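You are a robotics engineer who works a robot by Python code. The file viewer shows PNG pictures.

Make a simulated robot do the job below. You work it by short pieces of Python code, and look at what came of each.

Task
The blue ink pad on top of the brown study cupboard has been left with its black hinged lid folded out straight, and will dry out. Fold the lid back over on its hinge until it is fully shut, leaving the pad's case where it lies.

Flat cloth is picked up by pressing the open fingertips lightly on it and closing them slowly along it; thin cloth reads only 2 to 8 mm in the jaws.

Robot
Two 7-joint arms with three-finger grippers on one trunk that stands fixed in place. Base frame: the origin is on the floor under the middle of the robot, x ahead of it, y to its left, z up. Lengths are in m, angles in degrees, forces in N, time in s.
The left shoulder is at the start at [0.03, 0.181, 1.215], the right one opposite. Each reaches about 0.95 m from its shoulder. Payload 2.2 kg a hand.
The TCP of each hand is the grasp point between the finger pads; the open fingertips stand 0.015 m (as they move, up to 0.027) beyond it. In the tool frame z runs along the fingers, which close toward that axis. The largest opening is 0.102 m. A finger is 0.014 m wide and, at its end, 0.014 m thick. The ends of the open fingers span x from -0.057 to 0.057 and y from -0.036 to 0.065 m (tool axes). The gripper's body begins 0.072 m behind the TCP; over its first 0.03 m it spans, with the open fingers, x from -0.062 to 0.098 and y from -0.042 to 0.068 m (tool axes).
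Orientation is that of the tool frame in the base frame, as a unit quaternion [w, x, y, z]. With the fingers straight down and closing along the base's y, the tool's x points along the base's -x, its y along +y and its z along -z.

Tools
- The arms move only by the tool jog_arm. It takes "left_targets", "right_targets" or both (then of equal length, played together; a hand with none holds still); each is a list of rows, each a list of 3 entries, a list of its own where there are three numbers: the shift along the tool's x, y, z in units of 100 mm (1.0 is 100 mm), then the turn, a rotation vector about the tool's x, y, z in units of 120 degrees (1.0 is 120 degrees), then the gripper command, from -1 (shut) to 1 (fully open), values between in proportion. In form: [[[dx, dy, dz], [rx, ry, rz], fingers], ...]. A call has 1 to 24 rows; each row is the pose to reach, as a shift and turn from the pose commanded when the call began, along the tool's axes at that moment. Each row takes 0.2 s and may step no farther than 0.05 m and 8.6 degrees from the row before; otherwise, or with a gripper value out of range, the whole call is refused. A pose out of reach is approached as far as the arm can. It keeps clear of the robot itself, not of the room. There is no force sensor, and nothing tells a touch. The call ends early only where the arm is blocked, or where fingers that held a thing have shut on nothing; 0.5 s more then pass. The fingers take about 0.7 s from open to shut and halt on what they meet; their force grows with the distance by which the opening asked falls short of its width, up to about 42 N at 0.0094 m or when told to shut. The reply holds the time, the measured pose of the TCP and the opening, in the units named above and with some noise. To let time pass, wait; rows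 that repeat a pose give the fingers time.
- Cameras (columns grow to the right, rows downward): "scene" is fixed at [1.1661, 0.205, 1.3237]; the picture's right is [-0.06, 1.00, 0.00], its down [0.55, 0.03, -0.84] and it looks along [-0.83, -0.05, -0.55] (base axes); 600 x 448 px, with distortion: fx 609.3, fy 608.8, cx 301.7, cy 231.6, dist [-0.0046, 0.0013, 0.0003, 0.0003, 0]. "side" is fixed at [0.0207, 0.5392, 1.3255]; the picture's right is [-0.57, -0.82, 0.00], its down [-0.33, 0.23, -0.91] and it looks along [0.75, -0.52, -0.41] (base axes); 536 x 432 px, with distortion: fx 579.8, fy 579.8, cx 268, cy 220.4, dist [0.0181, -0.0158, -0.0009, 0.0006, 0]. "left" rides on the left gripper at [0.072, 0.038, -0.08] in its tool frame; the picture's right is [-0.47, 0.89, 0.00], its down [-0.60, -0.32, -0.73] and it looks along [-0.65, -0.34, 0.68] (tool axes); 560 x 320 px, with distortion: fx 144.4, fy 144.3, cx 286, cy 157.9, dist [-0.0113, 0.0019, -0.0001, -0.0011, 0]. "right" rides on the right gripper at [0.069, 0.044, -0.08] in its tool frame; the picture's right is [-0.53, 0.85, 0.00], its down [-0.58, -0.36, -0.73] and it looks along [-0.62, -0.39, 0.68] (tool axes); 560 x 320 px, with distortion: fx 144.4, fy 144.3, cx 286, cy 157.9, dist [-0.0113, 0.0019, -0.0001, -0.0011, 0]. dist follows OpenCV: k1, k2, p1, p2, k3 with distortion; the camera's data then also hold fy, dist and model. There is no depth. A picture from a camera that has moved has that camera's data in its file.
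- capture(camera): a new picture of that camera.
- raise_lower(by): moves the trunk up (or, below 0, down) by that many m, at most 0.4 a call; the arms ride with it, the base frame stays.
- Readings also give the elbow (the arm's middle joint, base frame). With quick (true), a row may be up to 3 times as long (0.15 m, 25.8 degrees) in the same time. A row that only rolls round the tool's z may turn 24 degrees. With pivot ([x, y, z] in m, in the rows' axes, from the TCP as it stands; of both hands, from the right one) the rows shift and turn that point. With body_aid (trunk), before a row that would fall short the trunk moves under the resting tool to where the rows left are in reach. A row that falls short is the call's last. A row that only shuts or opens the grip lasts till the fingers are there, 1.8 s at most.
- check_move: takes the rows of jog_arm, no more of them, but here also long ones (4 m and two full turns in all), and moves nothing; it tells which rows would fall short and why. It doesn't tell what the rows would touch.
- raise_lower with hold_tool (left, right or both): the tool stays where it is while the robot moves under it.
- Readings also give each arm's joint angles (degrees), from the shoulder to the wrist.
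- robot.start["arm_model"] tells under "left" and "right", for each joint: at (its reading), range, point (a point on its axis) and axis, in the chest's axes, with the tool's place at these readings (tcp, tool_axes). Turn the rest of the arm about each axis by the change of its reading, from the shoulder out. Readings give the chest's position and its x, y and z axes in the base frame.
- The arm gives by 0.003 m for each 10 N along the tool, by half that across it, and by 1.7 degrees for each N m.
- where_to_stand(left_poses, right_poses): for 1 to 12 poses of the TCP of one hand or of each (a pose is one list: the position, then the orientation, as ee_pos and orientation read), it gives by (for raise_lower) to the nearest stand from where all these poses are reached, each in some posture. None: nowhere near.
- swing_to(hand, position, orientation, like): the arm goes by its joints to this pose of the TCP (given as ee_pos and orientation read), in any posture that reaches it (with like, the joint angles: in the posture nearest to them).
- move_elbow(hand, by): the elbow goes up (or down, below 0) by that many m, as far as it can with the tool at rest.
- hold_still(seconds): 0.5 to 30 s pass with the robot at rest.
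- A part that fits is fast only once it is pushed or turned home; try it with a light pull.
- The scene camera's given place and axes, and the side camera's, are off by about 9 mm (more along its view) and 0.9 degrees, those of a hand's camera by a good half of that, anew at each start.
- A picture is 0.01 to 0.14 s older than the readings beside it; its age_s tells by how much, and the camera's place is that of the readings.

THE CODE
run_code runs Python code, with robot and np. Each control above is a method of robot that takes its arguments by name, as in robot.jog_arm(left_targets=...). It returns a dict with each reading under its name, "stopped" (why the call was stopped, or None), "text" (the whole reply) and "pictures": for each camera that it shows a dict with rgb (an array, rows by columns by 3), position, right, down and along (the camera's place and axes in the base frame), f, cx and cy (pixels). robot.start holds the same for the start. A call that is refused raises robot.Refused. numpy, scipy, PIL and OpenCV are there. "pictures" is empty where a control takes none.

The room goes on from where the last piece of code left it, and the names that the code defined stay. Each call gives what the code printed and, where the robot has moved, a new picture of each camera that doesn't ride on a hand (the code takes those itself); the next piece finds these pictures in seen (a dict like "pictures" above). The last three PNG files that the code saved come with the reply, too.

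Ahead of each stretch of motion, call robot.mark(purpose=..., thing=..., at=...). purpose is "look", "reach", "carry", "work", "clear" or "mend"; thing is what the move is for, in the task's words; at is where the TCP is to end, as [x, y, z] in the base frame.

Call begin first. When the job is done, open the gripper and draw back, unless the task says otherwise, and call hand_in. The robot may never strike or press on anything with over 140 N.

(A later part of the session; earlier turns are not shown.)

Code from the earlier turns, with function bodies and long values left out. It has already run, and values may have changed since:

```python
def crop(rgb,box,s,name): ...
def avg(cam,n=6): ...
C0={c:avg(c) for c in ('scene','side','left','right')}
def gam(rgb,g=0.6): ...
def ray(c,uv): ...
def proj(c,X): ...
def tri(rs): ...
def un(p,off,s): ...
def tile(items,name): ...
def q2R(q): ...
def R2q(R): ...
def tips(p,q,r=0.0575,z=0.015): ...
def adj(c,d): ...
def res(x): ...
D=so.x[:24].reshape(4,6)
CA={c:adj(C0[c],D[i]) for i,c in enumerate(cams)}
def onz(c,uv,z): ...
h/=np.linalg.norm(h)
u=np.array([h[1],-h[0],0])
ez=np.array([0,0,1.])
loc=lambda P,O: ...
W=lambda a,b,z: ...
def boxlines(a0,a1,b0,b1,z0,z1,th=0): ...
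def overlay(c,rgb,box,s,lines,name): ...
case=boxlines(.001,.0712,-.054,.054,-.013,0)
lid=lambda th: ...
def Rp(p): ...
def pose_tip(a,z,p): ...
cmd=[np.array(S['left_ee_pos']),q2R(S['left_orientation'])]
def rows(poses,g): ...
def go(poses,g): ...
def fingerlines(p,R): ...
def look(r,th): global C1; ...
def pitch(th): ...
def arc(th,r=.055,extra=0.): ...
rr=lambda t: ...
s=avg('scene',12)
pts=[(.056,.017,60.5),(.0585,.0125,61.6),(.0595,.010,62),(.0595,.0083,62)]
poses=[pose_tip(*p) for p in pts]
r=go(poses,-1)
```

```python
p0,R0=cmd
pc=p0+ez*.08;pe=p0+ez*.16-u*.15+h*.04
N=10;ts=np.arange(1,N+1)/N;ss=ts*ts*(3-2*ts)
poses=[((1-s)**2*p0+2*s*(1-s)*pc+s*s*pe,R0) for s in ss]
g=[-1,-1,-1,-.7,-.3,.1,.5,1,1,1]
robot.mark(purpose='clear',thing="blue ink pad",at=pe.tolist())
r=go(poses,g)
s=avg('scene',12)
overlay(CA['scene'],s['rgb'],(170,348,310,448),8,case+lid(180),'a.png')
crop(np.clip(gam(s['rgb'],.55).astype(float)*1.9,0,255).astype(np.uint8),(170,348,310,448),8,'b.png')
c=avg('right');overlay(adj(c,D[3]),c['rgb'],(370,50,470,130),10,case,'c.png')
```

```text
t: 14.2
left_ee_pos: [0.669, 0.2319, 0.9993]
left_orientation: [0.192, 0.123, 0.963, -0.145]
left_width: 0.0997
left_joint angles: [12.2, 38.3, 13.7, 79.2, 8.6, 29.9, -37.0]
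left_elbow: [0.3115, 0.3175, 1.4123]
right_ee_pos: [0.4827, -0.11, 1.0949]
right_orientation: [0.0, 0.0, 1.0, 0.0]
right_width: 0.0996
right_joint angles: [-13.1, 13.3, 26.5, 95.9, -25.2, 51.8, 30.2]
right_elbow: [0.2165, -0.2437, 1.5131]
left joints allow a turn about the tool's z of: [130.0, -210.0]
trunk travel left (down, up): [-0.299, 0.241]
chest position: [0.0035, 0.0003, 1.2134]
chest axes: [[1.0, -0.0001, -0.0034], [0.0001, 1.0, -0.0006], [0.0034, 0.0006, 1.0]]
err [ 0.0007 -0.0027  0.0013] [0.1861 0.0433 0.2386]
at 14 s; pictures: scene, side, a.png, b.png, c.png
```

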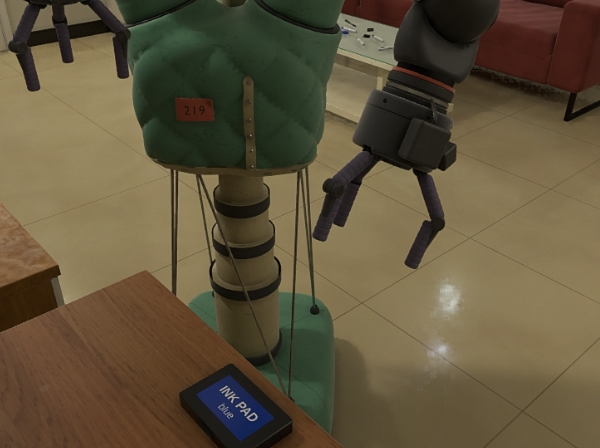

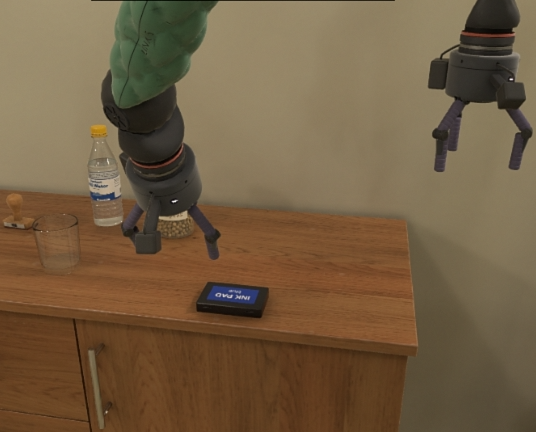

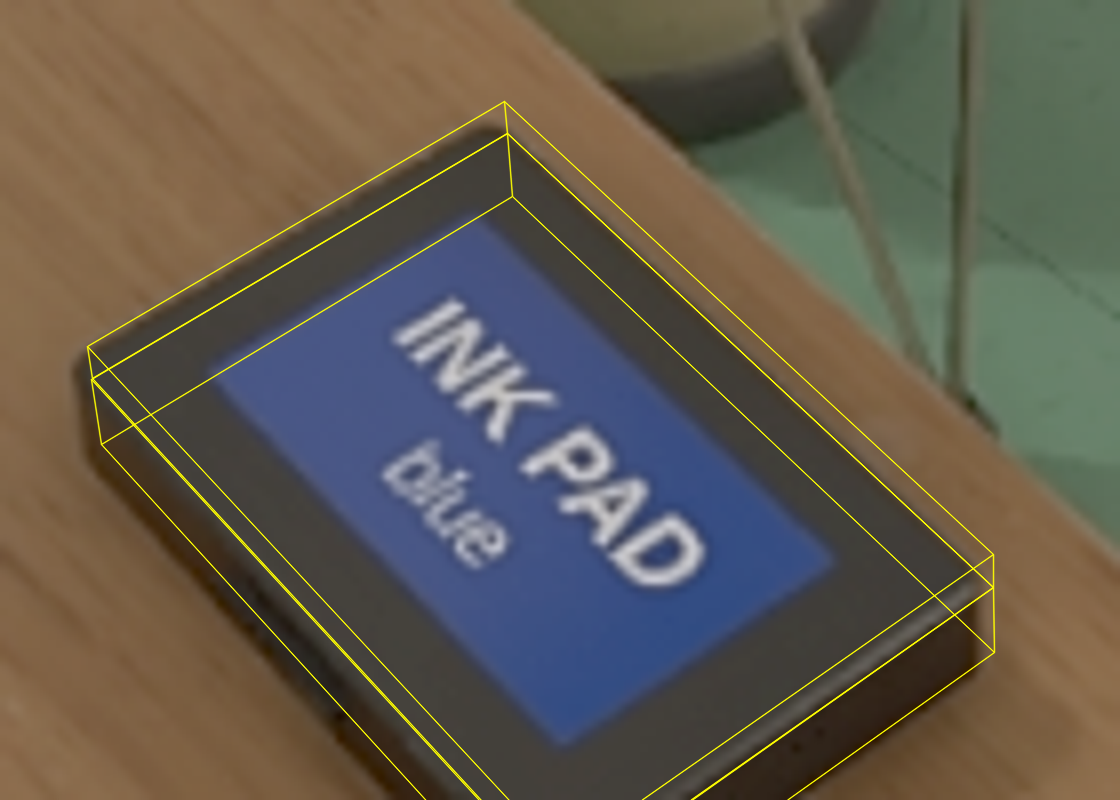

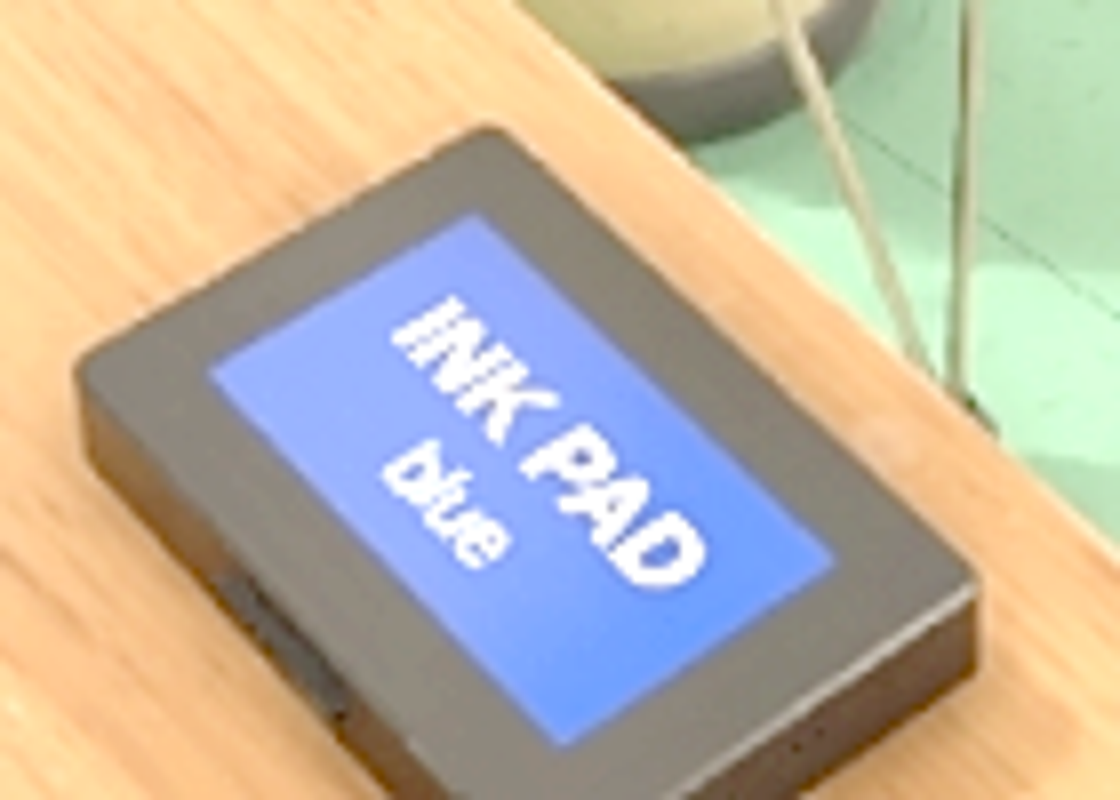

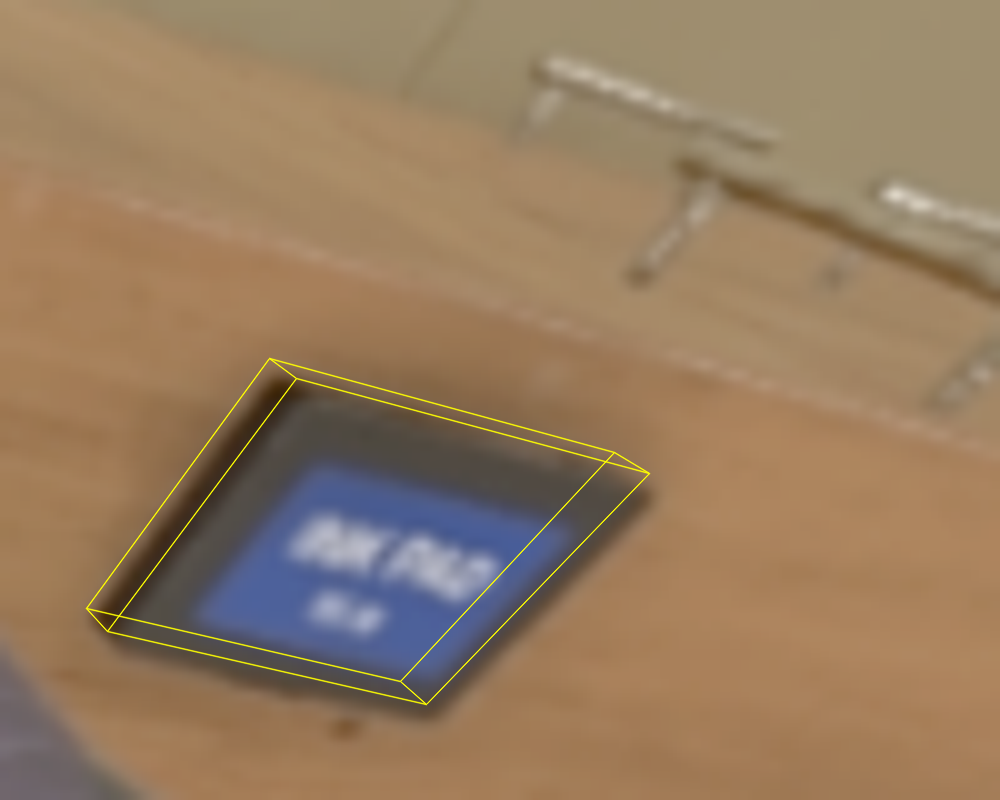

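Request:
hand_in()

```text
Handed in.
```

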